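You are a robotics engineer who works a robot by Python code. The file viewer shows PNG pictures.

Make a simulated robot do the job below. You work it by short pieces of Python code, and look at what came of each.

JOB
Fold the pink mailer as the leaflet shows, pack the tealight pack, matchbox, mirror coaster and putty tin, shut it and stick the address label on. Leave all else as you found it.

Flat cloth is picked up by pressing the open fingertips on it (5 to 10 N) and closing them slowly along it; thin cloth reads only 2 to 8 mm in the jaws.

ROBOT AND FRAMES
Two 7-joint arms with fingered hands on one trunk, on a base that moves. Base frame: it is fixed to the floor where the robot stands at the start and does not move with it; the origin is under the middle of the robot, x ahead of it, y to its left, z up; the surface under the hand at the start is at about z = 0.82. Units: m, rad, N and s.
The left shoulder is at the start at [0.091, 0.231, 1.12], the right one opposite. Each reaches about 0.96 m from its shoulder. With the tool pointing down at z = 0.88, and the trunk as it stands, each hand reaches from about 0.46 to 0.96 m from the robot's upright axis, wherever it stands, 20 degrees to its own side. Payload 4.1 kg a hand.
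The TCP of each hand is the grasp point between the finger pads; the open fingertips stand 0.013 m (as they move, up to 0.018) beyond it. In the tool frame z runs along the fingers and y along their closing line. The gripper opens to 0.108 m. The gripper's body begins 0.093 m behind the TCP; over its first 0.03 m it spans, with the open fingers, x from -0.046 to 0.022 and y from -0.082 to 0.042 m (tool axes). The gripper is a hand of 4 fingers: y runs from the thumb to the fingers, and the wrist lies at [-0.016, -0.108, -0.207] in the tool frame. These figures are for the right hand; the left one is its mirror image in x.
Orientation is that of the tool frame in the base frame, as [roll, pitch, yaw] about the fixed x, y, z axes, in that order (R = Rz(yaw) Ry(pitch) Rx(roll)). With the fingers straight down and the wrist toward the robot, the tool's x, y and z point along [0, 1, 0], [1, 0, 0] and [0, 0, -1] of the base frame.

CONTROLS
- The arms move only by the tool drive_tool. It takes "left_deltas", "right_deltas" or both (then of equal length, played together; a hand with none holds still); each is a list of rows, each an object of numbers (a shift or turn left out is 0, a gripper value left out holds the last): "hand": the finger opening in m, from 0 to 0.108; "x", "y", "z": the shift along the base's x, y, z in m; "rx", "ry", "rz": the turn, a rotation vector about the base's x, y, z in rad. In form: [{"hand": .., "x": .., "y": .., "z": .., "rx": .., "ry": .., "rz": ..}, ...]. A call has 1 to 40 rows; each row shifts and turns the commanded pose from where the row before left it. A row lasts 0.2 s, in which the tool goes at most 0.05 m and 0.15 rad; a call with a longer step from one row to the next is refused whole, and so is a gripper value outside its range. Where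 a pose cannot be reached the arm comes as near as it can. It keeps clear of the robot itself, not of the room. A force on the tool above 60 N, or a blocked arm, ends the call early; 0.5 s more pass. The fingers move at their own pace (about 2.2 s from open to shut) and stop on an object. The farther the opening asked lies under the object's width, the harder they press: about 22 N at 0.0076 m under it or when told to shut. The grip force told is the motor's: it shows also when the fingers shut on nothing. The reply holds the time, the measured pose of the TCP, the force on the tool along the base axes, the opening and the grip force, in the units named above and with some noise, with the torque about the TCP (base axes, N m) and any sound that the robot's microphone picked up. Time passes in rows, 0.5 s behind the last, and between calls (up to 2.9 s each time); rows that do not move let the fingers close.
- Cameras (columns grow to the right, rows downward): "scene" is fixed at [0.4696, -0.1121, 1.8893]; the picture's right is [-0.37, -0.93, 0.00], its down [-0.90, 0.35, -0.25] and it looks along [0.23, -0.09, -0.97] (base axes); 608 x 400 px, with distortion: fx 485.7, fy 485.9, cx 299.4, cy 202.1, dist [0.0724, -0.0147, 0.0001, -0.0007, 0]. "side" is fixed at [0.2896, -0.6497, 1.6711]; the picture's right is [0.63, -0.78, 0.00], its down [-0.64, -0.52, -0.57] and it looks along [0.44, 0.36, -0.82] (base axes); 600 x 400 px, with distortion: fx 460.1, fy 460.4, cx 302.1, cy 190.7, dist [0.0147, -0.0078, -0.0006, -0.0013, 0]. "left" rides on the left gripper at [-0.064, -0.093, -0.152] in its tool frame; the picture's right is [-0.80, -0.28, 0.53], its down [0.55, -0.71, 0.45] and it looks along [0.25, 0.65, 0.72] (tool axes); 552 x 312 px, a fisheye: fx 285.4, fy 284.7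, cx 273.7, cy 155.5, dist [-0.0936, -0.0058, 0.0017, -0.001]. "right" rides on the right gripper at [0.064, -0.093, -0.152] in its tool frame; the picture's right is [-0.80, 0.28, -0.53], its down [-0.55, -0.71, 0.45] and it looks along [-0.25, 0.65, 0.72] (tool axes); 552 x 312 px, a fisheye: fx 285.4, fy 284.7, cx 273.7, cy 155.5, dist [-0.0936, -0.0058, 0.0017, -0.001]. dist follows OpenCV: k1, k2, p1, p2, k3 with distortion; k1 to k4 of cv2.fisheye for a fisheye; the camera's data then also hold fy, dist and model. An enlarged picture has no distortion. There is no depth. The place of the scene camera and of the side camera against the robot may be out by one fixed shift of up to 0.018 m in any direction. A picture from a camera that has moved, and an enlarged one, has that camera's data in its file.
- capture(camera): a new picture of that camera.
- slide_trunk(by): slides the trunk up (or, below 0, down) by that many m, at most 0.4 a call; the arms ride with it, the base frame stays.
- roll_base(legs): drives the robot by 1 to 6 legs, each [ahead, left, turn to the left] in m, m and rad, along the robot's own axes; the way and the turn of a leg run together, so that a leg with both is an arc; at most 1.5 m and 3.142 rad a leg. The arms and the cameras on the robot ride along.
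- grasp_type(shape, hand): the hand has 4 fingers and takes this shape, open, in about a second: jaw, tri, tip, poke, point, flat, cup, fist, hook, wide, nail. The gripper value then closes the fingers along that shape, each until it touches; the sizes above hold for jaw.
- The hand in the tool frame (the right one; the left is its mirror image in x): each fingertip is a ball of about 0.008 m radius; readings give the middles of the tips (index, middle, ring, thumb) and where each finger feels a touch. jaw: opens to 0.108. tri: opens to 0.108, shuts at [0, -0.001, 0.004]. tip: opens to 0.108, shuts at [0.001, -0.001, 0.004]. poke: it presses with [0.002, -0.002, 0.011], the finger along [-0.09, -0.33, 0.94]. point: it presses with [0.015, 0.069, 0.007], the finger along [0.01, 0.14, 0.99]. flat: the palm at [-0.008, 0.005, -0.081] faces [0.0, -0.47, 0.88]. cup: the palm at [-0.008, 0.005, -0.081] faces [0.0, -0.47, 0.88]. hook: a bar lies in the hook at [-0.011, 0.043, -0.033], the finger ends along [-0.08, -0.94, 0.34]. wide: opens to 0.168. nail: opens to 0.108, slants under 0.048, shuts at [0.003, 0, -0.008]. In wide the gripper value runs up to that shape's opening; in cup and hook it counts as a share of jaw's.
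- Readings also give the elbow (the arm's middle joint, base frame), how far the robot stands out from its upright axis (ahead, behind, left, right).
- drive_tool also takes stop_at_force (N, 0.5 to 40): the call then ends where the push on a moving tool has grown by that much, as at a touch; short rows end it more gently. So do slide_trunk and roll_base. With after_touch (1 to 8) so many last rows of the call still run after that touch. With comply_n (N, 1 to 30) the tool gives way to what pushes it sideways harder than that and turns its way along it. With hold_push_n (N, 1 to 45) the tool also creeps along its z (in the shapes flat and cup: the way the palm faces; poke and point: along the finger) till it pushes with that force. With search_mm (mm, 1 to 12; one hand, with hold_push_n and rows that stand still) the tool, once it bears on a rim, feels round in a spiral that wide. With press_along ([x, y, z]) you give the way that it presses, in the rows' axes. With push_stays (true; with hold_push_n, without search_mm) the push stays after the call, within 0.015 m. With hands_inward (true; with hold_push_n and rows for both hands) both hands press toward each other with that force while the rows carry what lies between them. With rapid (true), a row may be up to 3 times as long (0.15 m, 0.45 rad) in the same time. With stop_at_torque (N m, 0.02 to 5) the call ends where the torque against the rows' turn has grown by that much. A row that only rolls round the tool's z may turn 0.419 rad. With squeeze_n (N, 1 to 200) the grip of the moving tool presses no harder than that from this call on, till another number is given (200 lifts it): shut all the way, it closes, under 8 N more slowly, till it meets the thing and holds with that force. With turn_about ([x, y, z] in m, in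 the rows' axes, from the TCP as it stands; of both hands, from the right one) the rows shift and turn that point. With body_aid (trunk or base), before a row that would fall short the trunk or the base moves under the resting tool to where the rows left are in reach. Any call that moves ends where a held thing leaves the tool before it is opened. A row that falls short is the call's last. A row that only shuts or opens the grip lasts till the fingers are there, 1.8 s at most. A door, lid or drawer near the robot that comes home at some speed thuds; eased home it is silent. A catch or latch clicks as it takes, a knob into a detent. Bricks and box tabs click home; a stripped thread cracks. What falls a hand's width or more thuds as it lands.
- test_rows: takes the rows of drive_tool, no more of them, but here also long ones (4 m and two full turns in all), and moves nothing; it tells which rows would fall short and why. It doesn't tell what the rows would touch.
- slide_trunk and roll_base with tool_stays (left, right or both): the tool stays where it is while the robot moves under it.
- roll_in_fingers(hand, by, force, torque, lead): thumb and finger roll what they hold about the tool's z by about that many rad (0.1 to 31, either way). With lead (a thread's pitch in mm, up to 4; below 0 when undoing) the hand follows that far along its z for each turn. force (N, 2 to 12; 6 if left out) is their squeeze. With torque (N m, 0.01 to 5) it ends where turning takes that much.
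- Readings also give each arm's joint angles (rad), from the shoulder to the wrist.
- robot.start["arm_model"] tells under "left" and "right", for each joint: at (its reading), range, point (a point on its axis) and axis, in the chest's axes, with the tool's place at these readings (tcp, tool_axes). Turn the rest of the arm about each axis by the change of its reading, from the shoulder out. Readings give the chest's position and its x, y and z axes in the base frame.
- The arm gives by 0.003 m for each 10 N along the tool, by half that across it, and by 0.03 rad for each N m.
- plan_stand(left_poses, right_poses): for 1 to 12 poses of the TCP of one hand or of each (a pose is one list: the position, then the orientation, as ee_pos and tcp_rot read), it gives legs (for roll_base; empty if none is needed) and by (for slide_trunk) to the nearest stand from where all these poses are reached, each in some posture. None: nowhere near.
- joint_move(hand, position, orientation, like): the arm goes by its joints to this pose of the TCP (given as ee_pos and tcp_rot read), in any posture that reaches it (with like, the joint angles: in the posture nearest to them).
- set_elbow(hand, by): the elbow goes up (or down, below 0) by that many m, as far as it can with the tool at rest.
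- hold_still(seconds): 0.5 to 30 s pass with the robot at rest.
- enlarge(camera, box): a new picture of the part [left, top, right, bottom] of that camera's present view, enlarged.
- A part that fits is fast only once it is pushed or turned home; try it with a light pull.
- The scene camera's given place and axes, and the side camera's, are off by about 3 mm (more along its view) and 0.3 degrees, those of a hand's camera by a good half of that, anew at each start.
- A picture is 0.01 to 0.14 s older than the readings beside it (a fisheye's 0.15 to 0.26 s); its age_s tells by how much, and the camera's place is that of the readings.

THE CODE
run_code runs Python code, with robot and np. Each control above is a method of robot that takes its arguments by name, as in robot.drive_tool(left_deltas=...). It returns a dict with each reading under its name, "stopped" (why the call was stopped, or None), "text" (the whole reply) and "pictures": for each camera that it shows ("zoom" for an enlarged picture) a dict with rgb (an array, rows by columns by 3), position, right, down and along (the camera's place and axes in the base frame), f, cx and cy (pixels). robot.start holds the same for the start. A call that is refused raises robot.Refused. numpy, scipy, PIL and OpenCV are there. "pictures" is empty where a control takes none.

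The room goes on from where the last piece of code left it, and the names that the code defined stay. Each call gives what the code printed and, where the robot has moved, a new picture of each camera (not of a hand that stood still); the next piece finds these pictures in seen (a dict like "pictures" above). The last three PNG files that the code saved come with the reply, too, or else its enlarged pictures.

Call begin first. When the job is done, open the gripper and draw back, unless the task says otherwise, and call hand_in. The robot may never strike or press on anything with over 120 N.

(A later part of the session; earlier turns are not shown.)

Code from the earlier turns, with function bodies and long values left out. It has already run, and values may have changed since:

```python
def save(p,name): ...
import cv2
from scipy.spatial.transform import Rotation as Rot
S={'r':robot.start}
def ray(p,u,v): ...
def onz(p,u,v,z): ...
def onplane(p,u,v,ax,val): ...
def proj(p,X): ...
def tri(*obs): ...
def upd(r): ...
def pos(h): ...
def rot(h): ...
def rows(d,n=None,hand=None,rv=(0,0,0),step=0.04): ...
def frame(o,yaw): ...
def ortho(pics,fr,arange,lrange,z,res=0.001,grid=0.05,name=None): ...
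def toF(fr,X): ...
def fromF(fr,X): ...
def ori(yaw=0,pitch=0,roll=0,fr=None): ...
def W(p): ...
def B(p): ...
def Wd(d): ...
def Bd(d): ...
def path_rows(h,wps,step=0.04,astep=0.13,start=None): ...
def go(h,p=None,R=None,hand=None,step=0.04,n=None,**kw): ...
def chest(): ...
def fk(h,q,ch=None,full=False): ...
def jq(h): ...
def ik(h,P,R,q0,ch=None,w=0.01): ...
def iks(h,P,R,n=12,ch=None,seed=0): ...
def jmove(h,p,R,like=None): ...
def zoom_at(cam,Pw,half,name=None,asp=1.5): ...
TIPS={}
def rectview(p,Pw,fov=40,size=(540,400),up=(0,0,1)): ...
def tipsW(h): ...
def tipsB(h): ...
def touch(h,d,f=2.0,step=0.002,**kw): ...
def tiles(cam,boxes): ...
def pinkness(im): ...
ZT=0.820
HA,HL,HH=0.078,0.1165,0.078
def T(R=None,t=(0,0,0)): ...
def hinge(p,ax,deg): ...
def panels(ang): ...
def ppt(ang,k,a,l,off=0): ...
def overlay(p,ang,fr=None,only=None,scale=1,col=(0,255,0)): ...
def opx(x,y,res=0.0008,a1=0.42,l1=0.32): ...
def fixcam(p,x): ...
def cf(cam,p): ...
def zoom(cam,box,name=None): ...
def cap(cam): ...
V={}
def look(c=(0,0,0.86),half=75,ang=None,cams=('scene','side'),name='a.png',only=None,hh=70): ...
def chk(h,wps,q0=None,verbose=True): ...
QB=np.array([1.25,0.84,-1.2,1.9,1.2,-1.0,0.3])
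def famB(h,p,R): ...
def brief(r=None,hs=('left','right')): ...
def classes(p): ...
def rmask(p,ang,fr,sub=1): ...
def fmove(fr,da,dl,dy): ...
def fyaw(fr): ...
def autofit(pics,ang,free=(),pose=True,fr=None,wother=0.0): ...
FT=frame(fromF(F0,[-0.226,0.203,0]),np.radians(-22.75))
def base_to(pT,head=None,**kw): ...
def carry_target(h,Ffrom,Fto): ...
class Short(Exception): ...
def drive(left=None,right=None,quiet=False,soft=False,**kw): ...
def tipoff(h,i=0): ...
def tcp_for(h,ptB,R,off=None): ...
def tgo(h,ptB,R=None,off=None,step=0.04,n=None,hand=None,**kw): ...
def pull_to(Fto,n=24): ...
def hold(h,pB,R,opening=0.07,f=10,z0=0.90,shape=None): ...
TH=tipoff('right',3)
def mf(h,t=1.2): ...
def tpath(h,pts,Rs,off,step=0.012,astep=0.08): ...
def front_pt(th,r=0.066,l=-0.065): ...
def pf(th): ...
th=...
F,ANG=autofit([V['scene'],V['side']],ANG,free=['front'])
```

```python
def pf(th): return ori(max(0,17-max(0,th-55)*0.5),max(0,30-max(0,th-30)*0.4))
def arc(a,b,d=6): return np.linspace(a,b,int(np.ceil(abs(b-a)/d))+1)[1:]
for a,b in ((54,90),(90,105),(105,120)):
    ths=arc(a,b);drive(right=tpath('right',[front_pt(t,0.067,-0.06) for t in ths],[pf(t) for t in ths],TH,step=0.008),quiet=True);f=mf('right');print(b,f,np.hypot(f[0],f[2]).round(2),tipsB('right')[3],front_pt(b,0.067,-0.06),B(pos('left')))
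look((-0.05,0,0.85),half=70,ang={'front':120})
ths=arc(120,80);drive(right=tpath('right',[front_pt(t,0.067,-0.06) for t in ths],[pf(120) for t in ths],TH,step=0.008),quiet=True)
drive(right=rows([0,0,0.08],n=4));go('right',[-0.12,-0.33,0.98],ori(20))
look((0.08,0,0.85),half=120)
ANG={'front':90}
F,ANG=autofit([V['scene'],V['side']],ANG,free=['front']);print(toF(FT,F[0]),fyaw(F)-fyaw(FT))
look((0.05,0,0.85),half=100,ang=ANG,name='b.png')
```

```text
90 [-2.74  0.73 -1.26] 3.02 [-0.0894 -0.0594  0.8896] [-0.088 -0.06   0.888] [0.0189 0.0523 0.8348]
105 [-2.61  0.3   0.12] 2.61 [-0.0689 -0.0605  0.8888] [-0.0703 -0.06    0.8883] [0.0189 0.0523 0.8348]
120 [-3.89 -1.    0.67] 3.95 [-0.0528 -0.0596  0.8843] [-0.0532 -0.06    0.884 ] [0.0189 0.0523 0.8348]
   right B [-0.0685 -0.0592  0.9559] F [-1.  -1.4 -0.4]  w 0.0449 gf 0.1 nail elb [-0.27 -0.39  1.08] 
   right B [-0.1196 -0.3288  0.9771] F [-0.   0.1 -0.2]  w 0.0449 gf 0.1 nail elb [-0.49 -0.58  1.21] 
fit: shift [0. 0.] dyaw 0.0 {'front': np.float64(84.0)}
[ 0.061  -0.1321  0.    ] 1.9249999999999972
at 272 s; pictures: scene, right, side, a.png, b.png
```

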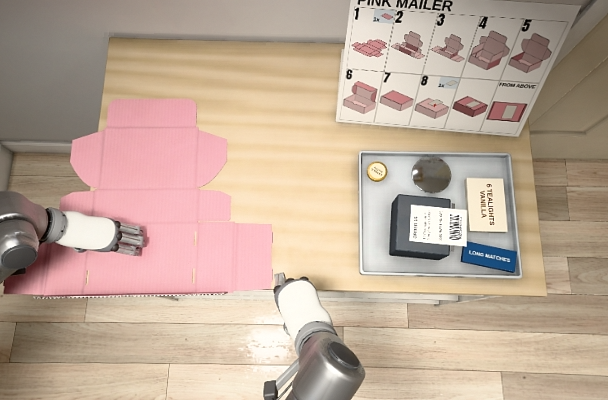

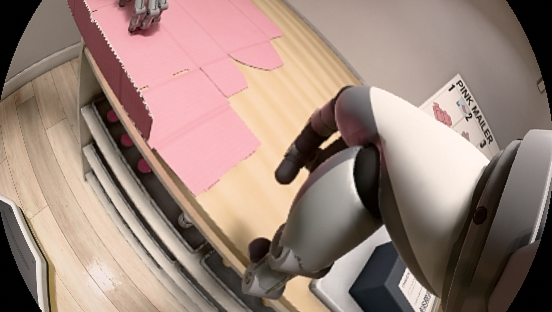

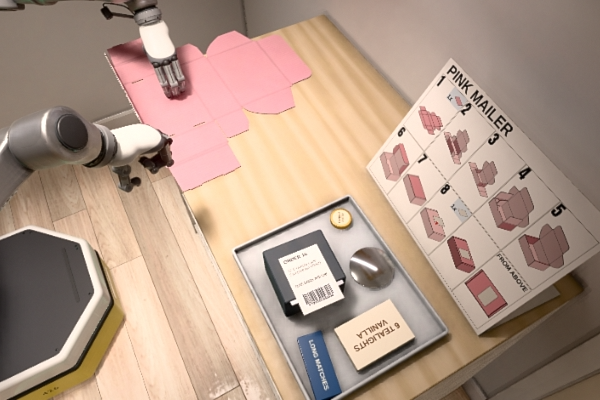

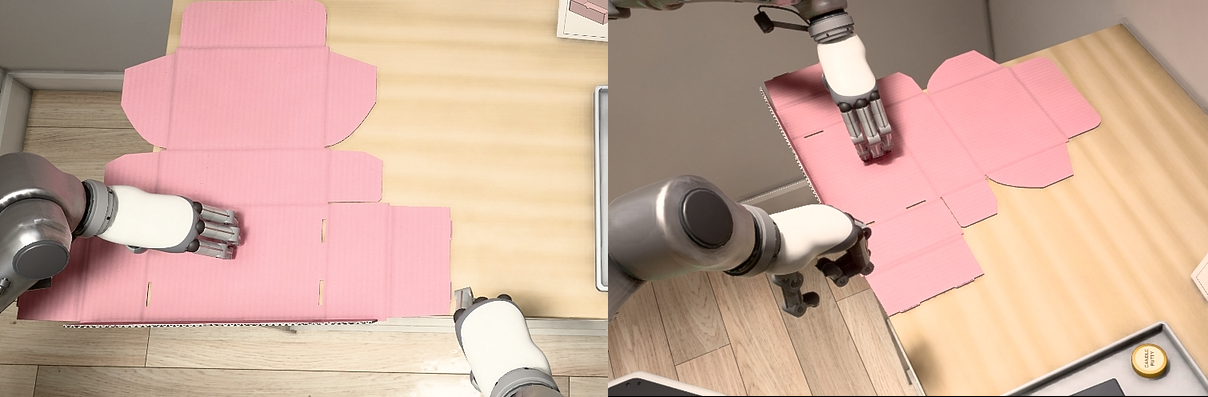

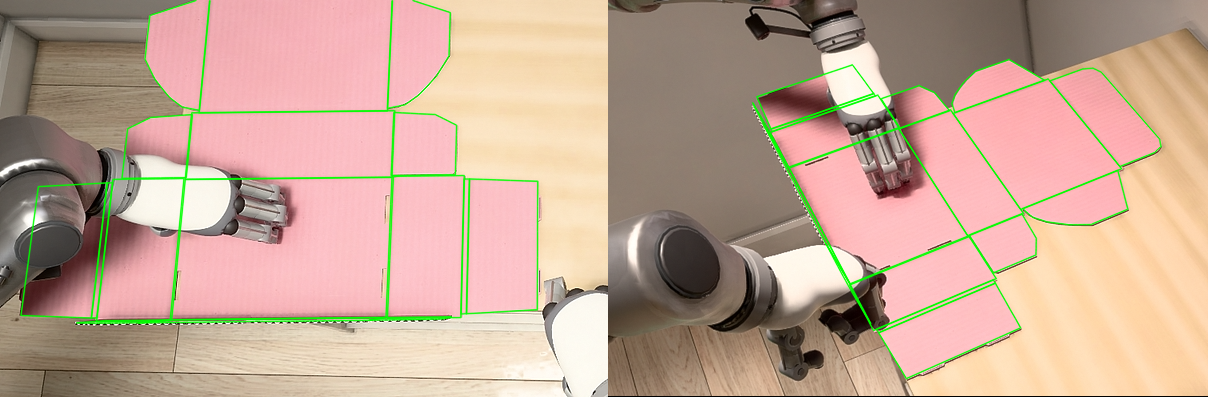

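```python
def pf(th): return ori(5,0)
tgo('right',front_pt(70,0.067,-0.06)+[0,0,0.09],pf(0),off=TH,quiet=True)
tgo('right',front_pt(70,0.067,-0.06),pf(0),off=TH,step=0.02,quiet=True)
for a,b in ((70,80),(80,90),(90,110),(110,127)):
    ths=arc(a,b);drive(right=tpath('right',[front_pt(t,0.067,-0.06) for t in ths],[pf(t) for t in ths],TH,step=0.008),quiet=True);f=mf('right');print(b,f,np.hypot(f[0],f[2]).round(2),tipsB('right')[3],front_pt(b,0.067,-0.06))
look((-0.05,0,0.85),half=70,ang={'front':127})
ths=arc(127,80);drive(right=tpath('right',[front_pt(t,0.067,-0.06) for t in ths],[pf(120) for t in ths],TH,step=0.008),quiet=True)
drive(right=rows([0,0,0.08],n=4),quiet=True);go('right',[-0.12,-0.33,0.98],ori(20))
look((-0.05,0,0.85),half=70,ang={'front':90},name='b.png',cams=('scene','side','left','right'),only=['front','feL','feR'])
```

```text
80 [0.13 0.03 0.33] 0.35 [-0.0986 -0.0609  0.883 ] [-0.0995 -0.06    0.8852]
90 [-0.85  0.29 -0.46] 0.97 [-0.0876 -0.0612  0.8874] [-0.088 -0.06   0.888]
110 [-2.   -0.49  0.36] 2.03 [-0.0656 -0.0597  0.8863] [-0.0645 -0.06    0.8874]
127 [-3.79 -0.08  0.89] 3.89 [-0.0458 -0.0591  0.8822] [-0.0457 -0.06    0.8805]
   right B [-0.1224 -0.3317  0.9789] F [-0.7  0.5 -0.8]  w 0.0453 gf 0.0 nail elb [-0.49 -0.59  1.21]
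at 290 s; pictures: scene, side, a.png
```

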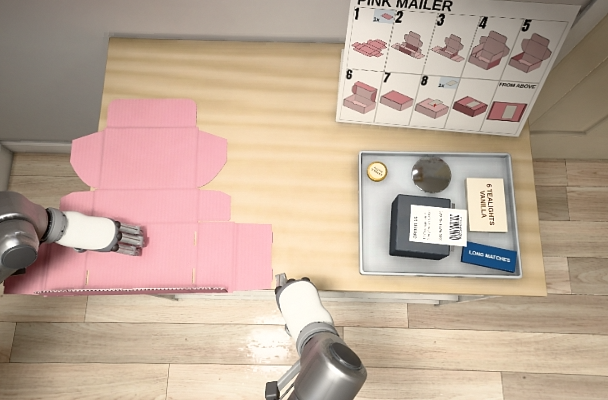

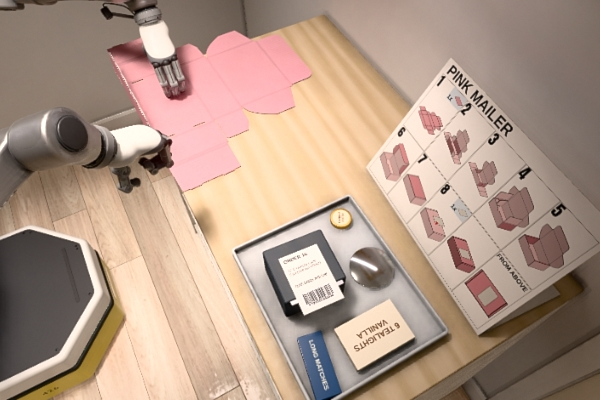

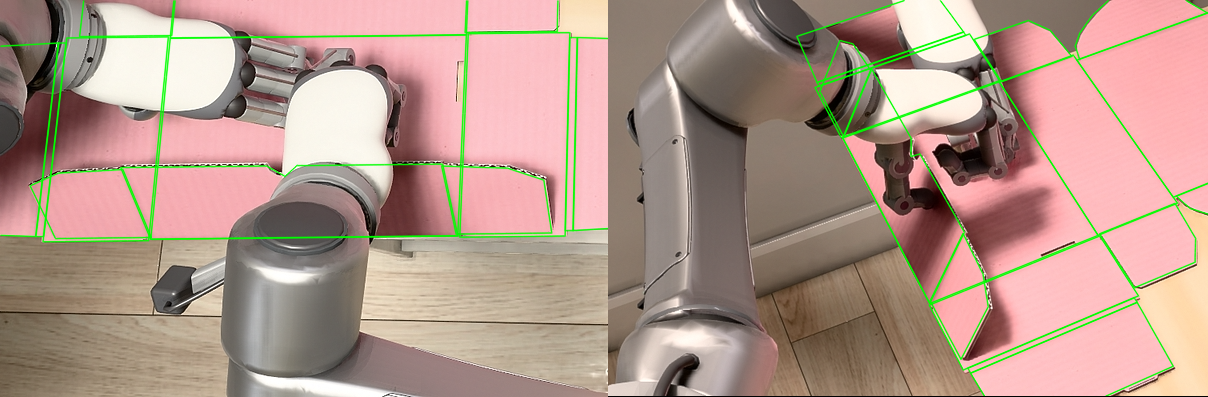

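View /workdir/runs/start0/b.png

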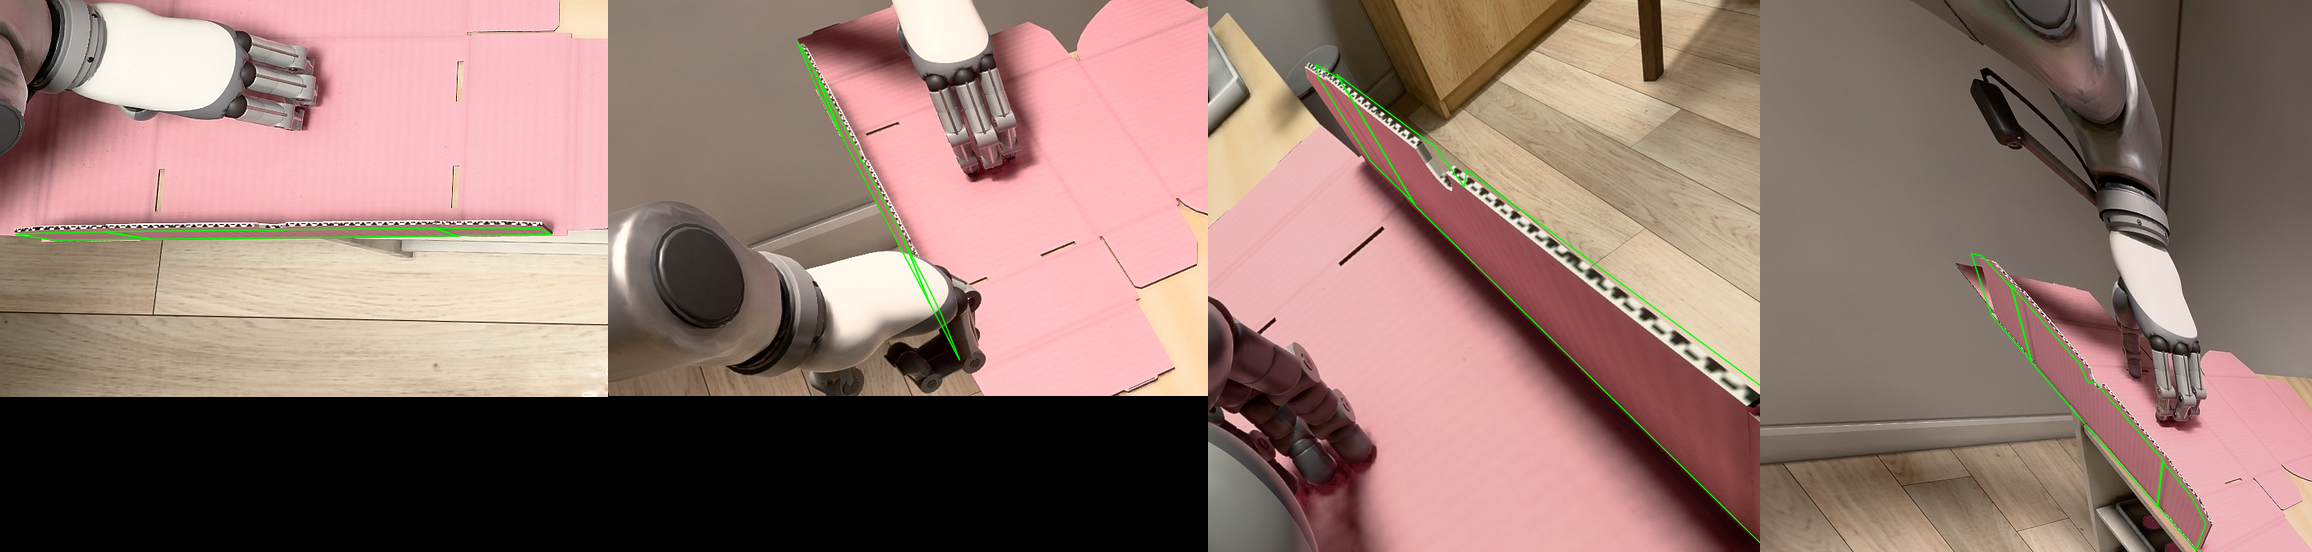

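```python
ANG={'front':92}
def hand_caps(h,shape,tips):
    s=1 if h=='right' else -1
    M=lambda p:np.array([p[0]*s,p[1],p[2]])
    C=[];tips=[np.array(t) for t in tips]
    mcp=[M([0.010,0.026,-0.085]),M([-0.012,0.028,-0.087]),M([-0.036,0.022,-0.088])]
    for i in range(3):
        t=tips[i];m=mcp[i];d=np.linalg.norm(t-m)
        if d>0.08:
            u=(t-m)/d;nrm=np.array([0,u[2],-u[1]]);bul=np.sqrt(max(0.1**2-d**2,0))*0.45
            k=m+u*d*0.55+nrm*bul;C+=[('f%d'%i,m,k,0.012),('f%d'%i,k,t,0.0095)]
        else:
            k=np.array([t[0],0.028,-0.037]);k2=np.array([t[0],0.002,-0.037]);C+=[('f%d'%i,m,k,0.012),('f%d'%i,k,k2,0.011),('f%d'%i,k2,t,0.009)]
        C.append(('palm',M([-0.012+(0.008,0,-0.008)[i],-0.05,-0.138]),m+[0,-0.008,-0.004],0.019))
    t=tips[3];cmc=M([0.004,-0.034,-0.098])
    if shape in('point','flat','hook','cup'): k=M([0.012,-0.012,-0.048])
    elif shape in('poke','fist'): k=M([0.006,-0.044,-0.047])
    else: k=np.array([t[0],min(-0.030,t[1]*0.35-0.028),-0.047])
    C.append(('thumb0',cmc,k,0.018))
    if shape=='nail':
        k2=np.array([t[0],t[1]-0.022,-0.013]);C+=[('thumb',k,k2,0.011),('thumb',k2,t,0.0095)]
    elif shape=='poke':
        k2=M([0.006,-0.02,-0.024]);C+=[('thumb',k,k2,0.011),('thumb',k2,t,0.0095)]
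    else: C.append(('thumb',k,t,0.0095))
    w=M([-0.016,-0.108,-0.207]);ax=np.array([0,0.606,0.795])
    C+=[('ring',w+ax*0.05,w+ax*0.075,0.03),('wrist',w-ax*0.04,w+ax*0.02,0.047),('cam',M([0.066,-0.098,-0.16]),M([0.066,-0.098,-0.16]),0.024),('cam',M([0.066,-0.098,-0.16]),w+ax*0.05,0.01)]
    return C
def poly_dist(X,P):
    n=np.cross(P[1]-P[0],P[-1]-P[0]);n/=np.linalg.norm(n);e1=(P[1]-P[0])/np.linalg.norm(P[1]-P[0]);e2=np.cross(n,e1)
    q=np.stack([(P-P[0])@e1,(P-P[0])@e2],1).astype(np.float32)*1000;Y=X-P[0];dz=Y@n
    d2=np.array([max(0,-cv2.pointPolygonTest(q,(float(y@e1*1000),float(y@e2*1000)),True)) for y in Y])/1000
    return np.hypot(dz,d2)
def table_dist(Xw):
    X=toF(FT,Xw);lo=np.array([0,-1.0,0]);hi=np.array([0.6,0,ZT])
    d=np.maximum(np.maximum(lo-X,X-hi),0);return np.linalg.norm(d,axis=1)-np.where((d==0).all(1),ZT-X[:,2],0)
def hand_pts(h,Pw,R,shape,tips,q=None):
    out=[]
    for nm,a,b,rr in hand_caps(h,shape,tips):
        n=max(1,int(np.linalg.norm(b-a)/0.008)+1);out.append((nm,Pw+R.apply(np.linspace(a,b,n+1)),rr))
    if q is not None:
        pts=fk(h,q,full=True)[2];out.append(('fore',np.linspace(pts[3],pts[5],14),0.052));out.append(('elbow',pts[3:4],0.08))
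    return out
def clear(h,Pw,R,ang,shape=None,tips=None,q=None,thr=0.006,other=None):
    shape=shape or S['r'][h+'_shape'];tips=S['r'][h+'_fingertips'] if tips is None else tips
    PP=panels(ang)[0];res={}
    for nm,X,rr in hand_pts(h,Pw,R,shape,tips,q):
        XB=B(X)
        for k,P in PP.items():
            if np.linalg.norm(XB.mean(0)-P.mean(0))>0.4: continue
            d=poly_dist(XB,P).min()-rr-0.0015
            if d<thr: res[nm+'/'+k]=min(res.get(nm+'/'+k,1),d)
        d=table_dist(X).min()-rr
        if d<thr: res[nm+'/table']=min(res.get(nm+'/table',1),d)
        for nm2,X2,r2 in (other or []):
            d=np.linalg.norm(X[:,None]-X2[None],axis=2).min()-rr-r2
            if d<thr+0.01: res[nm+'/o_'+nm2]=min(res.get(nm+'/o_'+nm2,1),d)
    return {k:int(round(v*1000)) for k,v in res.items()}
def cur_pts(h): return hand_pts(h,pos(h),rot(h),S['r'][h+'_shape'],S['r'][h+'_fingertips'],jq(h))
def mir(t): return np.array(t)*[-1,1,1]
def jawtips(h,w):
    t=np.array([[0.009,w/2+0.008,0.004],[-0.01,w/2+0.008,0.004],[-0.028,w/2+0.008,0],[-0.004,-w/2-0.008,0.002]]);return t if h=='right' else mir(t)
def shtips(h,sh,op=None):
    t=TIPS[(sh,op)].copy()
    if sh=='poke': t=np.array([[0.0023,0.0008,0.0033],[-0.0097,-0.0037,-0.0513],[-0.0271,-0.0086,-0.0607],[0.0057,-0.0035,-0.0439]])
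    return t if h=='right' else mir(t)
def draw_hand(p,h):
    im=p['rgb'].copy()
    for nm,X,rr in cur_pts(h):
        for x in X[[0,-1]]:
            u,v=proj(p,x)[0];d=(x-p['position'])@p['along'];cv2.circle(im,(int(u),int(v)),int(rr*p['f']/d),(0,255,0),1)
    return im
z=zoom_at('side',pos('right')+[0,0,0.1],130);z2=zoom_at('scene',pos('right')+[0,0,0.1],130)
save(np.hstack([draw_hand(z,'right')[:395],draw_hand(z2,'right')[:395]]),'a.png')
for lean in(0,15,25,35):
  for a in(-0.02,0.0):
    R=ori(90,0,-lean);Pw=W([a,-0.06,0.833])
    print(lean,a,R.apply([0,0,-1])@F[1][:,0],clear('right',Pw,R,{'front':92,'back':125},'jaw',jawtips('right',0.09)))
```

```text
0 -0.02 0.0 {'f0/base': -3, 'f0/table': 0, 'palm/lid': -20, 'palm/duR': -14, 'f1/lid': 0, 'f1/base': -3, 'f1/table': 0, 'f2/lid': -12, 'f2/base': 1, 'f2/table': 4, 'thumb0/lid': 1, 'thumb0/duR': 5, 'thumb/base': -1, 'thumb/outR': 0, 'thumb/table': 2, 'ring/lid': -3, 'ring/duR': -7, 'wrist/duR': 1, 'cam/duR': -6}
0 0.0 0.0 {'f0/lid': 3, 'f0/base': -3, 'f0/table': 0, 'palm/lid': -20, 'palm/duR': 0, 'f1/lid': -12, 'f1/base': -3, 'f1/table': 0, 'f2/back': -12, 'f2/lid': -12, 'f2/base': 1, 'f2/table': 4, 'thumb0/lid': -15, 'thumb0/duR': -5, 'thumb/base': -1, 'thumb/outR': 0, 'thumb/table': 2, 'cam/duR': -6}
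15 -0.02 -0.25881904510252074 {'f0/base': -5, 'f0/table': -3, 'palm/lid': -13, 'palm/duR': -13, 'f1/base': 0, 'f1/table': 2, 'f2/lid': -4, 'thumb/base': 0, 'thumb/outR': 1, 'thumb/table': 3, 'ring/lid': -15, 'ring/tuck': 2, 'ring/duR': -29, 'wrist/lid': 1, 'wrist/tuck': 5, 'wrist/duR': -15, 'cam/duR': -6}
15 0.0 -0.25881904510252074 {'f0/base': -5, 'f0/table': -3, 'palm/lid': -20, 'palm/duR': -19, 'f1/lid': 2, 'f1/base': 0, 'f1/table': 2, 'f2/back': 1, 'f2/lid': -12, 'thumb/base': 0, 'thumb/outR': 1, 'thumb/table': 3, 'ring/lid': -15, 'ring/duR': -23, 'wrist/lid': 5, 'wrist/duR': -16, 'cam/duR': -11}
25 -0.02 -0.4226182617406995 {'f0/front': -1, 'f0/base': -6, 'f0/table': -4, 'palm/front': -7, 'f1/base': 2, 'f1/table': 4, 'palm/lid': 1, 'thumb0/front': 1, 'thumb/base': 1, 'thumb/outR': 2, 'thumb/table': 3, 'ring/lid': 4, 'ring/duR': -1, 'wrist/duR': 1}
25 0.0 -0.4226182617406995 {'f0/base': -6, 'f0/table': -4, 'f1/base': 2, 'f1/table': 4, 'palm/lid': -15, 'palm/duR': -7, 'f2/lid': -7, 'thumb/base': 1, 'thumb/outR': 2, 'thumb/table': 3, 'ring/lid': -10, 'ring/tuck': 6, 'ring/duR': -18, 'wrist/lid': 2, 'wrist/tuck': 5, 'wrist/duR': -15, 'cam/duR': 2}
35 -0.02 -0.5735764363510462 {'f0/front': -12, 'f0/base': -7, 'f0/table': -5, 'palm/front': -16, 'f1/front': 6, 'f1/base': 3, 'f1/table': 6, 'thumb0/front': -13, 'thumb0/feR': 0, 'thumb/base': 2, 'thumb/outR': 3, 'thumb/table': 4}
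35 0.0 -0.5735764363510462 {'f0/front': 5, 'f0/base': -7, 'f0/table': -5, 'palm/front': -5, 'f1/base': 3, 'f1/table': 6, 'palm/lid': 1, 'thumb0/front': 0, 'thumb/base': 2, 'thumb/outR': 3, 'thumb/table': 4}
at 290 s; pictures: a.png
```

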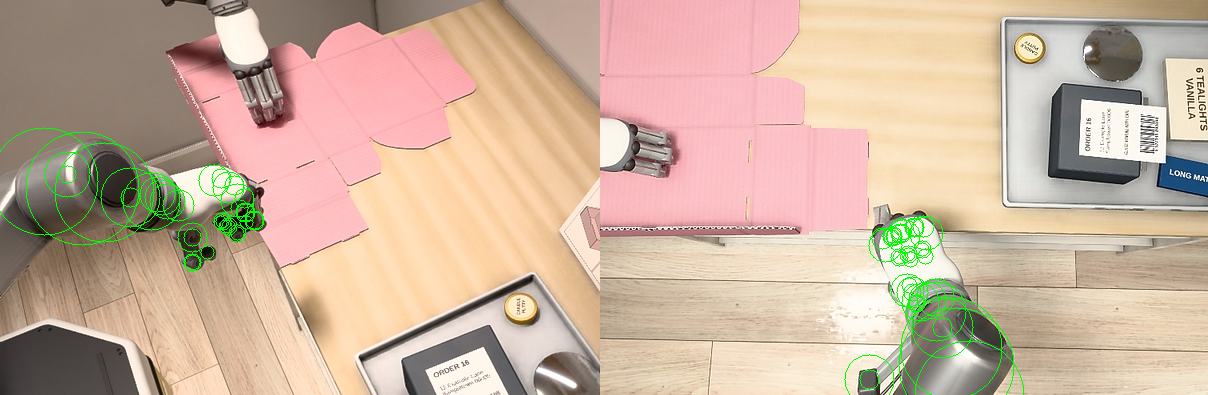

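```python
def pose2(h,tips,pi,pt,lean):
    """pose with index tip at pi and thumb tip on the line to pt (box frame), leaning about that line (deg, + = body toward +A)"""
    a=tips[0]-tips[3];b=Wd(np.array(pi)-np.array(pt));a=a/np.linalg.norm(a);b=b/np.linalg.norm(b)
    def tr(u,v):
        w=np.cross(u,v);w/=np.linalg.norm(w);return np.array([u,np.cross(w,u),w]).T
    R=Rot.from_matrix(tr(b,np.array([0,0,-1.]))@tr(a,np.array([0,0,1.])).T)
    R1=Rot.from_rotvec(b*np.radians(lean))*R
    if Bd(R1.apply([0,0,-1])-R.apply([0,0,-1]))[0]*lean<0: R1=Rot.from_rotvec(-b*np.radians(lean))*R
    return W(pi)-R1.apply(tips[0]),R1
tp=jawtips('right',0.108);res=[]
for ai in(-0.03,-0.015,0,0.015):
 for li in(-0.07,-0.1):
  for at in(-0.045,-0.03,-0.01):
   for lean in(-10,-20,-30):
    Pw,R=pose2('right',tp,[ai,li,0.832],[at,li-0.12,0.832],lean)
    c=clear('right',Pw,R,{'front':92,'back':125},'jaw',tp,thr=0.03);c={k:v for k,v in c.items() if k.split('/')[1] not in('table','base','outR','inR','ridR')}
    res.append((min(c.values()) if c else 30,ai,li,at,lean,sorted(c.items(),key=lambda x:x[1])[:3]))
for x in sorted(res,key=lambda x:-x[0])[:12]: print(x)
```

```text
(0, -0.03, -0.1, -0.045, -20, [('f0/feR', 0), ('palm/feR', 1), ('f0/front', 2)])
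(-1, -0.03, -0.07, -0.03, -20, [('palm/front', -1), ('palm/duR', -1), ('palm/feR', 1)])
(-1, -0.03, -0.1, -0.03, -20, [('palm/duR', -1), ('palm/feR', 3), ('f0/feR', 4)])
(-1, 0, -0.1, -0.03, -30, [('palm/feR', -1), ('palm/duR', 0), ('thumb0/feR', 0)])
(-2, -0.015, -0.1, -0.01, -30, [('palm/feR', -2), ('palm/duR', 0), ('f0/feR', 4)])
(-3, -0.015, -0.1, -0.045, -20, [('palm/duR', -3), ('thumb0/feR', 1), ('f2/duR', 3)])
(-5, -0.015, -0.07, -0.01, -30, [('palm/front', -5), ('palm/feR', -4), ('palm/duR', 0)])
(-6, -0.03, -0.1, -0.01, -30, [('palm/feR', -6), ('f0/feR', -5), ('f0/front', 4)])
(-6, -0.015, -0.1, -0.03, -30, [('palm/feR', -6), ('f0/feR', -1), ('thumb0/feR', 1)])
(-7, 0, -0.07, -0.01, -30, [('palm/duR', -7), ('palm/lid', -1), ('f2/lid', -1)])
(-7, 0, -0.1, -0.01, -30, [('palm/duR', -7), ('f2/duR', -1), ('f2/lid', 3)])
(-8, -0.03, -0.07, -0.01, -30, [('palm/front', -8), ('palm/feR', -8), ('f0/front', -7)])
at 290 s; pictures: none, as the robot has not moved
```

```python
drive(left=rows([0,0,0.12],n=5),quiet=True);go('left',[0.0,0.30,1.0],ori(-70))
PT=shtips('left','point');
def back_pt(th,d,l): return ppt({'back':th},'back',HA+d,l,-0.011)
def lidplan(th):
    d=np.interp(th,[0,35,70,90],[0.16,0.16,0.10,0.067]);l=np.interp(th,[0,22,45,90],[0.148,0.148,0.085,0.06])
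    return back_pt(th,d,l),ori(np.interp(th,[0,45,90,125],[-75,-88,-98,-95]),np.interp(th,[0,45,90,125],[72,62,48,45]))
def chest_at(pT,z,head=0):
    a=np.radians(fyaw(FT)+head);return fromF(FT,[pT[0],pT[1],z]),Rot.from_euler('z',a).as_matrix()
Pr,Rr_=pose2('right',tp,[-0.015,-0.06,0.832],[-0.02,-0.18,0.832],-25)
for pT,zc in(((-0.45,-0.05),1.15),((-0.42,-0.03),1.10)):
    ch=chest_at(pT,zc);q=jq('left')
    print(pT,zc)
    for th in(0,22,45,70,90,110,125):
        p,R=lidplan(th);Pw=tcp_for('left',p,R,PT[0]);q,e,m=ik('left',Pw,R,q,ch,w=0.05)
        print(th,q.round(2),'%.3f %.2f'%(e,m),B(fk('left',q,ch,True)[2][3]).round(2),clear('left',Pw,R,{'front':92,'back':th},'point',PT))
    q,e,m=ik('right',Pr,Rr_,QB,ch,w=0.05);print('right',q.round(2),e,m,B(fk('right',q,ch,True)[2][3]).round(2))
```

```text
STOPPED: stopped in row 3 (left hand): the held thing left the tool; the commanded pose is now the measured one
   left B [0.0204 0.0531 0.8486] F [ 0.7 -0.7 -0.7]  w 0.0686 gf 0.0 jaw elb [-0.24  0.36  1.02] 
Traceback (most recent call last):
  File "code39", line 2, in <module>
    drive(left=rows([0,0,0.12],n=5),quiet=True);go('left',[0.0,0.30,1.0],ori(-70))
    ~~~~~^^^^^^^^^^^^^^^^^^^^^^^^^^^^^^^^^^^^^^
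  File "code27", line 16, in drive
    if r['stopped'] and not soft and 'stop_at_force' not in kw: raise Short(r['stopped'])
                                                                ^^^^^^^^^^^^^^^^^^^^^^^^^
Short: stopped in row 3 (left hand): the held thing left the tool; the commanded pose is now the measured one
at 291 s; pictures: scene, left, side
```

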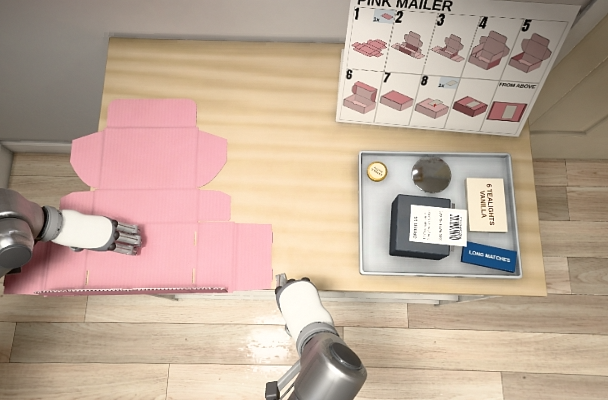

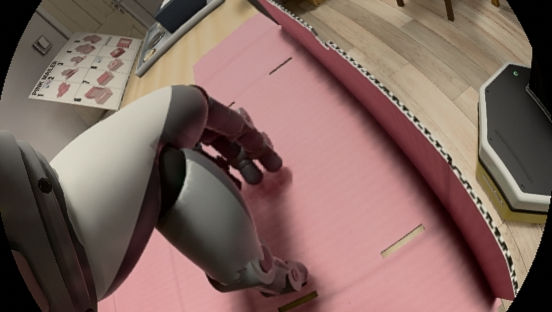

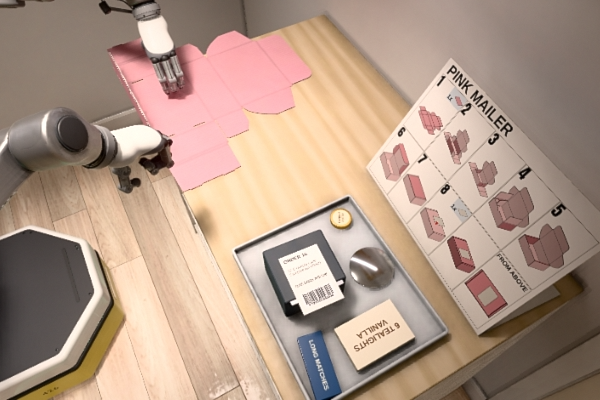

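```python
def release(h,dz=0.1,d=(0,0)):
    z0=pos(h)[2]
    r=drive(**{h:rows([0,0,0.02],n=3)},quiet=True,soft=True)
    return drive(**{h:rows(Wd([d[0],d[1],z0+dz-pos(h)[2]]),step=0.03)},quiet=True)
drive(left=rows([0,0,0.11],n=5),quiet=True);go('left',[0.0,0.30,1.0],ori(-70))
PT=shtips('left','point');
def back_pt(th,d,l): return ppt({'back':th},'back',HA+d,l,-0.011)
def lidplan(th):
    d=np.interp(th,[0,35,70,90],[0.16,0.16,0.10,0.067]);l=np.interp(th,[0,22,45,90],[0.148,0.148,0.085,0.06])
    return back_pt(th,d,l),ori(np.interp(th,[0,45,90,125],[-75,-88,-98,-95]),np.interp(th,[0,45,90,125],[72,62,48,45]))
def chest_at(pT,z,head=0):
    a=np.radians(fyaw(FT)+head);return fromF(FT,[pT[0],pT[1],z]),Rot.from_euler('z',a).as_matrix()
Pr,Rr_=pose2('right',tp,[-0.015,-0.06,0.832],[-0.02,-0.18,0.832],-25)
for pT,zc in(((-0.45,-0.05),1.15),((-0.42,-0.03),1.10)):
    ch=chest_at(pT,zc);q=jq('left')
    print(pT,zc)
    for th in(0,22,45,70,90,110,125):
        p,R=lidplan(th);Pw=tcp_for('left',p,R,PT[0]);q,e,m=ik('left',Pw,R,q,ch,w=0.05)
        print(th,q.round(2),'%.3f %.2f'%(e,m),B(fk('left',q,ch,True)[2][3]).round(2),clear('left',Pw,R,{'front':92,'back':th},'point',PT))
    q,e,m=ik('right',Pr,Rr_,QB,ch,w=0.05);print('right',q.round(2),e,m,B(fk('right',q,ch,True)[2][3]).round(2))
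```

```text
left B [-0.0021  0.3016  1.0007] F [-0.5  0.1  0.1]  w 0.0686 gf 0.0 jaw elb [-0.33  0.54  1.09] 
(-0.45, -0.05) 1.15
0 [ 0.87  0.18  0.67  0.37  1.56 -1.53 -1.95] 0.280 0.33 [-0.11  0.37  0.93] {'f0/duL': -5}
22 [ 0.95  0.23  0.56  0.37  1.58 -1.63 -1.81] 0.096 0.34 [-0.09  0.37  0.97] {'f0/duL': -8}
45 [ 0.77  0.26  0.    0.93  1.98 -1.42 -1.47] 0.001 0.58 [-0.13  0.38  0.91] {'f0/duL': -12, 'f0/lid': -5, 'palm/duL': -2}
70 [ 0.64  0.35 -0.18  1.29  1.99 -1.34 -1.28] 0.001 0.67 [-0.16  0.42  0.88] {'f0/lid': -4, 'f0/duL': -5, 'palm/duL': 1}
90 [ 0.64  0.4  -0.3   1.37  1.97 -1.32 -1.25] 0.000 0.68 [-0.17  0.44  0.89] {'f0/lid': 3, 'f0/back': 0}
110 [ 0.56  0.44 -0.32  1.54  1.93 -1.25 -1.16] 0.000 0.76 [-0.19  0.46  0.87] {'f0/back': 0, 'f0/lid': 4, 'thumb0/beL': -5, 'thumb/back': 6, 'thumb/beL': 3}
125 [ 0.51  0.46 -0.34  1.64  1.89 -1.2  -1.12] 0.000 0.81 [-0.21  0.47  0.87] {'f0/back': 0, 'f0/lid': 5, 'thumb0/beL': -14, 'thumb/back': 2, 'thumb/beL': -5}
right [ 1.4   1.38 -2.11  2.17 -0.47 -0.12  1.18] 0.0023259582223539798 0.34262369460752096 [-0.24 -0.47  1.22]
(-0.42, -0.03) 1.1
0 [ 0.72  0.17  0.3   0.7   1.93 -1.47 -1.75] 0.001 0.54 [-0.11  0.39  0.84] {'f0/duL': -5}
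22 [ 0.7   0.25  0.12  0.98  1.99 -1.41 -1.49] 0.001 0.60 [-0.12  0.41  0.84] {'f0/duL': -8}
45 [ 0.66  0.28 -0.06  1.29  1.98 -1.28 -1.26] 0.000 0.68 [-0.13  0.42  0.83] {'f0/duL': -12, 'f0/lid': -5, 'palm/duL': -2}
70 [ 0.6   0.37 -0.21  1.55  1.95 -1.23 -1.1 ] 0.000 0.77 [-0.15  0.46  0.82] {'f0/lid': -4, 'f0/duL': -5, 'palm/duL': 1}
90 [ 0.6   0.43 -0.31  1.61  1.94 -1.23 -1.07] 0.000 0.77 [-0.15  0.47  0.83] {'f0/lid': 3, 'f0/back': 0}
110 [ 0.54  0.47 -0.34  1.76  1.89 -1.16 -0.98] 0.000 0.75 [-0.17  0.49  0.82] {'f0/back': 0, 'f0/lid': 4, 'thumb0/beL': -5, 'thumb/back': 6, 'thumb/beL': 3}
125 [ 0.5   0.5  -0.36  1.85  1.85 -1.11 -0.93] 0.000 0.66 [-0.18  0.5   0.82] {'f0/back': 0, 'f0/lid': 5, 'thumb0/beL': -14, 'thumb/back': 2, 'thumb/beL': -5}
right [ 1.    1.55 -1.36  2.18 -1.47  0.36  2.22] 0.0027060991618250763 0.33680780359232765 [-0.28 -0.48  1.14]
at 295 s; pictures: scene, left, side
```

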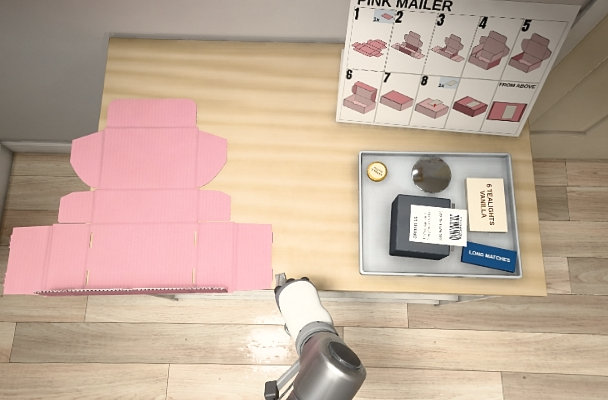

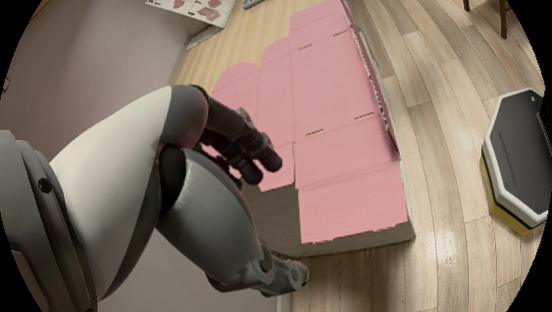

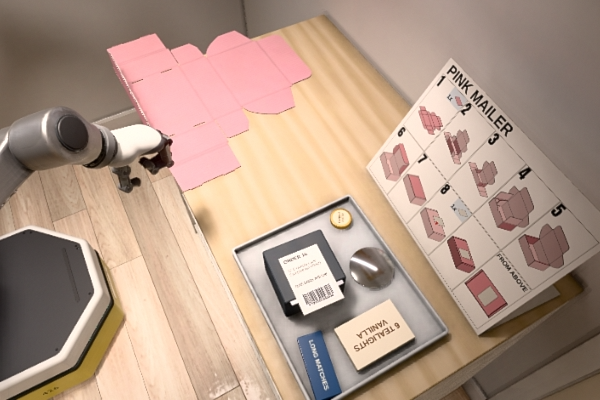

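```python
def lidplan(th):
    d=np.interp(th,[0,35,70,90],[0.16,0.16,0.10,0.067]);l=np.interp(th,[0,22,45,90],[0.148,0.148,0.085,0.065])
    return back_pt(th,d,l),ori(np.interp(th,[0,45,90,125],[-78,-92,-101,-106]),np.interp(th,[0,45,90,125],[78,72,55,50]))
go('right',[-0.1,-0.3,1.05],ori(50),quiet=True)
upd(robot.grasp_type(shape='jaw',hand='right'));upd(robot.grasp_type(shape='point',hand='left'))
go('left',[-0.05,0.34,1.0],ori(-70,30),quiet=True)
base_to((-0.42,-0.03))
r=upd(robot.slide_trunk(by=float(1.10-chest()[0][2]),tool_stays='both'));brief(r);print(chest()[0])
q=jq('left')
for th in(0,22,45,70,90,110,125):
    p,R=lidplan(th);Pw=tcp_for('left',p,R,PT[0]);q,e,m=ik('left',Pw,R,q,w=0.05)
    print(th,q.round(2),'%.3f %.2f'%(e,m),B(fk('left',q,None,True)[2][3]).round(2),clear('left',Pw,R,{'front':92,'back':th},'point',PT,q=q))
print(jq('right'))
for q,e,m in iks('right',Pr,Rr_): print(q.round(2),round(m,2),B(fk('right',q,None,True)[2][3]).round(2))
```

```text
left B [0.1441 0.4325 0.9971] F [-0.2  0.3  0.7]  w 0.1039 gf 0.1 point elb [-0.23  0.66  1.02] 
   right B [ 0.0929 -0.2109  1.0502] F [-0.1  0.4  0. ]  w 0.1042 gf 0.0 jaw elb [-0.26 -0.48  1.23] 
base in table frame [-0.4181 -0.0308  0.    ] 0.23275865135864748
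   left B [0.143  0.4298 0.9995] F [ 0.5 -0.4  0.1]  w 0.1039 gf 0.1 point elb [-0.21  0.67  0.97] 
   right B [ 0.0911 -0.2101  1.0512] F [ 0.5 -0.1  0.4]  w 0.1042 gf 0.0 jaw elb [-0.25 -0.47  1.17] 
[0.3395 0.4285 1.1027]
0 [ 0.88  0.13  0.72  0.38  1.6  -1.68 -1.91] 0.062 0.33 [-0.07  0.37  0.88] {'f0/duL': -2}
22 [ 0.79  0.2   0.24  0.7   2.02 -1.58 -1.64] 0.001 0.43 [-0.08  0.39  0.86] {'f0/duL': -3}
45 [ 0.7   0.19  0.02  1.08  2.09 -1.42 -1.42] 0.001 0.58 [-0.11  0.39  0.84] {'f0/duL': -5, 'f0/lid': -1}
70 [ 0.59  0.29 -0.15  1.42  2.06 -1.33 -1.23] 0.001 0.67 [-0.14  0.43  0.82] {'f0/lid': 0, 'f0/duL': 0}
90 [ 0.58  0.36 -0.26  1.51  2.03 -1.32 -1.18] 0.000 0.69 [-0.14  0.46  0.82] {'f0/back': 0, 'f0/lid': 4, 'cam/inL': 2}
110 [ 0.58  0.4  -0.31  1.59  2.04 -1.32 -1.14] 0.000 0.69 [-0.15  0.47  0.83] {'f0/back': 0, 'f0/lid': 5, 'thumb0/beL': 2}
125 [ 0.58  0.43 -0.35  1.62  2.04 -1.32 -1.13] 0.000 0.69 [-0.15  0.48  0.83] {'f0/back': 0, 'f0/lid': 5, 'thumb0/beL': -5, 'thumb/beL': 4}
[ 1.066  1.51  -0.635  2.061  1.869 -1.185 -0.038]
[ 0.29  1.29 -0.41  2.18 -1.64  0.83  2.23] 0.34 [-0.32 -0.48  1.  ]
[ 1.97  1.39 -2.38  2.28 -2.54  0.06 -2.74] 0.18 [-0.21 -0.41  1.28]
[ 2.02 -0.01  2.57  2.19 -1.18 -1.69  2.91] 0.0 [-0.04  0.02  1.24]
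at 305 s; pictures: scene, right, left, side
```

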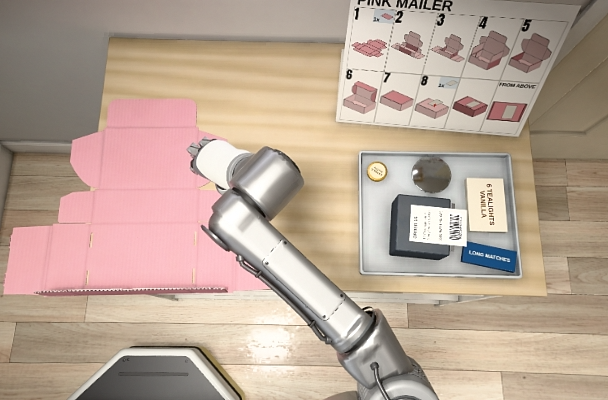

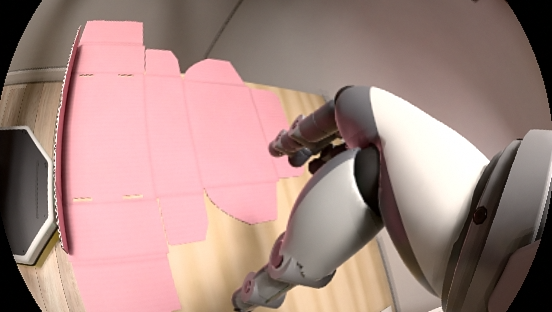

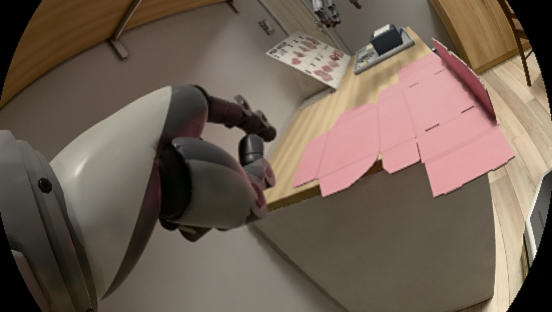

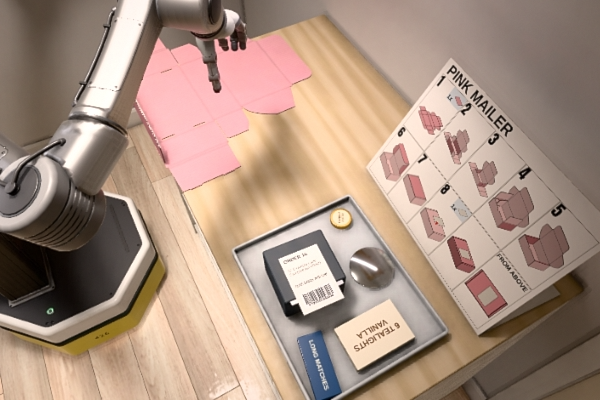

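```python
print(ik('right',Pr,Rr_,np.array([0.29,1.29,-0.41,2.18,1.5,-0.83,-0.9]),w=0.05))
up=Rr_.apply([0,0,-1])
rw=path_rows('right',[(Pr+[0,0,0.13],Rr_),(Pr+[0,0,0.012],Rr_)])
print(robot.test_rows(right_deltas=rw)['text'])
```

```text
(array([ 0.1279,  0.6906, -0.0216,  2.5133,  1.1934, -1.5167, -0.7198]), np.float64(0.08951010539411834), np.float64(4.440892098500626e-16))
right hand would fall short: row 6, 7 (row 6: joint 4 at its end (1 is at the shoulder); short by 0.029 m and 0.122 rad; another posture of the arm reaches the last pose; with body_aid the robot looks for a place from which the rows are in reach)
right fingertips at the last pose, as now bent (base frame): [[0.698, 0.096, 0.844], [0.714, 0.09, 0.853], [0.727, 0.083, 0.864], [0.653, -0.016, 0.846]]
at 305 s; pictures: scene, side
```

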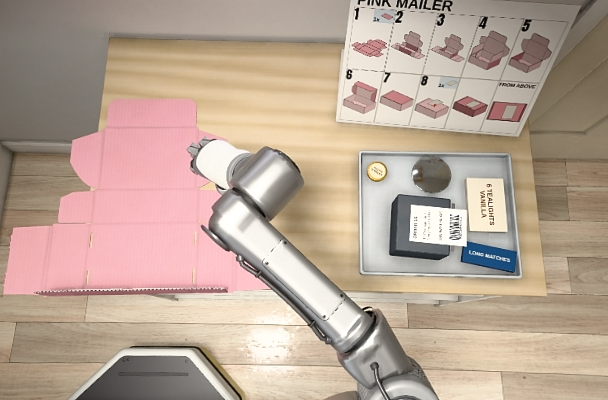

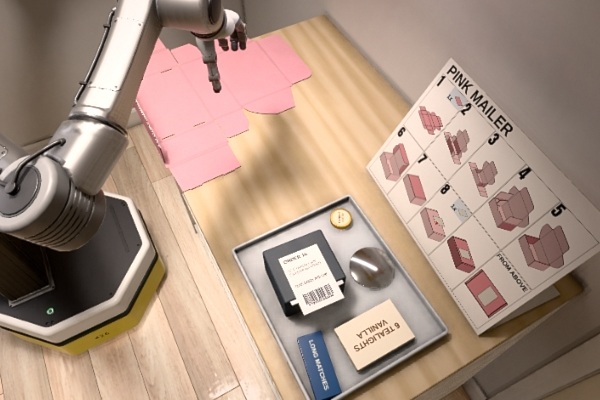

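```python
qh,e,m=ik('right',Pr+[0,0,0.2],Rr_,np.array([0.29,1.29,-0.41,2.18,-1.64,0.83,2.23]),w=0.05);print(qh,e,m)
jmove('right',B(Pr+[0,0,0.2]),Rr_,qh)
rw=path_rows('right',[(Pr+Wd([0.01,0,0.06]),Rr_),(Pr+[0,0,0.012],Rr_)],step=0.025)
print(robot.test_rows(right_deltas=rw)['text'])
drive(right=rw)
touch('right',[0,0,-0.02],2.0,step=0.001)
drive(right=[{'x':0.}]*8,hold_push_n=15,push_stays=True,press_along=[0,0,-1]);print(tipsB('right'),jq('right'))
```

```text
[ 1.1042  1.7352 -0.9248  2.2121 -1.0692  0.7547  2.2155] 0.0011067258622340544 0.3011347001112652
   right B [-0.0171 -0.1226  1.0355] F [-0.8 -0.6  0.9]  w 0.1041 gf 0.0 jaw elb [-0.32 -0.48  1.21] 
   q [ 1.159  1.745 -0.96   2.222 -1.065  0.757  2.236]
every row is in reach
right fingertips at the last pose, as now bent (base frame): [[0.698, 0.096, 0.843], [0.714, 0.09, 0.852], [0.727, 0.084, 0.863], [0.653, -0.016, 0.846]]
   right B [-0.014  -0.1226  0.8487] F [-1.  -1.  -0.1]  w 0.1041 gf 0.1 jaw elb [-0.29 -0.49  1.14] 
STOPPED: stopped in row 18 (right hand): the force on the tool changed by as much as was asked; the commanded pose now 
   right B [-0.0162 -0.1224  0.8329] F [ 0.2  0.5 -0.2]  w 0.1042 gf 0.0 jaw elb [-0.29 -0.49  1.13] 
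   right B [-0.0159 -0.1256  0.831 ] F [-1.6 -0.2 14.1] [-0.3 -0.1 13.5] w 0.1019 gf 0.0 jaw elb [-0.29 -0.49  1.13]  [[0.0112, 0.0632, 0.0077], -, -, [-0.004, -0.0669, 0.0089]]
[[-0.0149 -0.0623  0.8281]
 [ 0.0027 -0.0654  0.8347]
 [ 0.0166 -0.0668  0.8454]
 [-0.0172 -0.1864  0.8298]] [ 0.843  1.56  -1.162  2.21  -1.548  0.431  2.281]
at 318 s; pictures: scene, right, side
```

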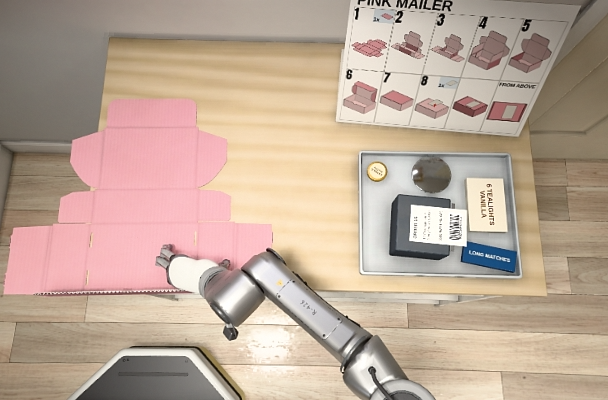

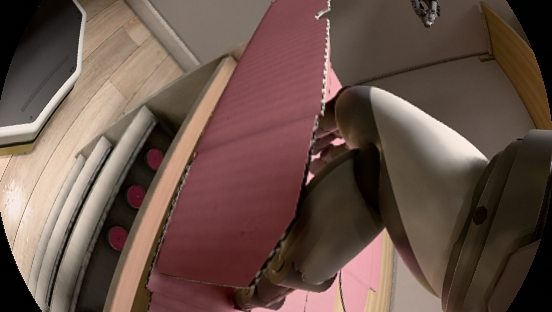

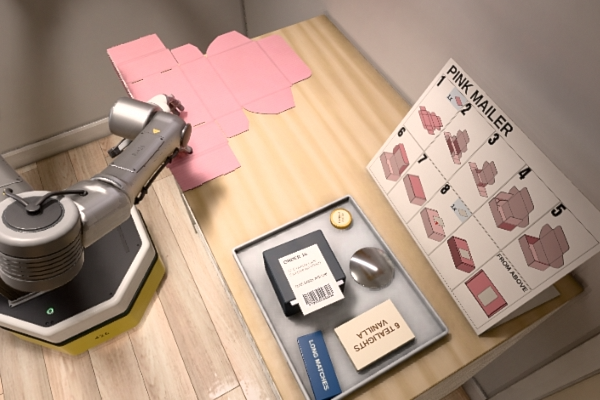

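```python
def lidplan(th):
    d=np.interp(th,[0,35,70,90],[0.145,0.15,0.10,0.067]);l=np.interp(th,[0,22,45,90],[0.146,0.146,0.085,0.065])
    return back_pt(th,d,l),ori(np.interp(th,[0,45,90,125],[-70,-90,-101,-106]),np.interp(th,[0,45,90,125],[76,72,55,50]))
drive(right=[{'x':0.}]*5,hold_push_n=22,push_stays=True,press_along=[0,0,-1])
R=lidplan(0)[1];PT=np.array(S['r']['left_fingertips']);print(PT)
wps=[(tcp_for('left',[0.19,0.33,0.92],R,PT[0]),R),(tcp_for('left',[0.20,0.25,0.802],R,PT[0]),R),(tcp_for('left',[0.222,0.147,0.802],R,PT[0]),R)]
print(robot.test_rows(left_deltas=path_rows('left',wps))['text'])
drive(left=path_rows('left',wps[:2]));print(jq('left'),clear('left',pos('left'),rot('left'),ANG,q=jq('left'),thr=0.04))
drive(left=path_rows('left',wps[2:],step=0.015));print(tipsB('left'),jq('left'),clear('left',pos('left'),rot('left'),ANG,q=jq('left'),thr=0.04))
```

```text
right B [-0.0151 -0.1214  0.8317] F [ 0.5 -0.9 20.9] [ 0.3 -0.8 20.8] w 0.1033 gf 0.0 jaw elb [-0.29 -0.49  1.12]  [[0.0113, 0.0631, 0.0078], -, -, [-0.0038, -0.071, 0.0088]]
[[-0.0158  0.0684 -0.0002]
 [ 0.0111 -0.0073 -0.0611]
 [ 0.028  -0.0105 -0.0686]
 [-0.0112  0.0352 -0.0306]]
every row is in reach
left fingertips at the last pose, as now bent (base frame): [[0.995, 0.207, 0.802], [1.022, 0.284, 0.744], [1.038, 0.291, 0.743], [1.0, 0.244, 0.777]]
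   left B [0.2107 0.2682 0.7358] F [ 0.5 -1.   0.3]  w 0.1039 gf 0.0 point elb [-0.18  0.45  0.79] 
[ 0.485  0.281  0.246  0.99   2.145 -1.447 -1.681] {}
   left B [0.2318 0.171  0.7376] F [-0.6 -1.  -0.2]  w 0.1039 gf 0.0 point elb [-0.16  0.39  0.79] 
[[0.2224 0.1502 0.804 ]
 [0.2214 0.2322 0.7453]
 [0.2345 0.2455 0.7441]
 [0.214  0.187  0.7791]] [ 0.548  0.159  0.183  0.962  2.084 -1.33  -1.742] {'f0/duL': 4, 'f0/lid': 34, 'f0/table': 16, 'thumb/duL': 33}
at 325 s; pictures: scene, left, side
```

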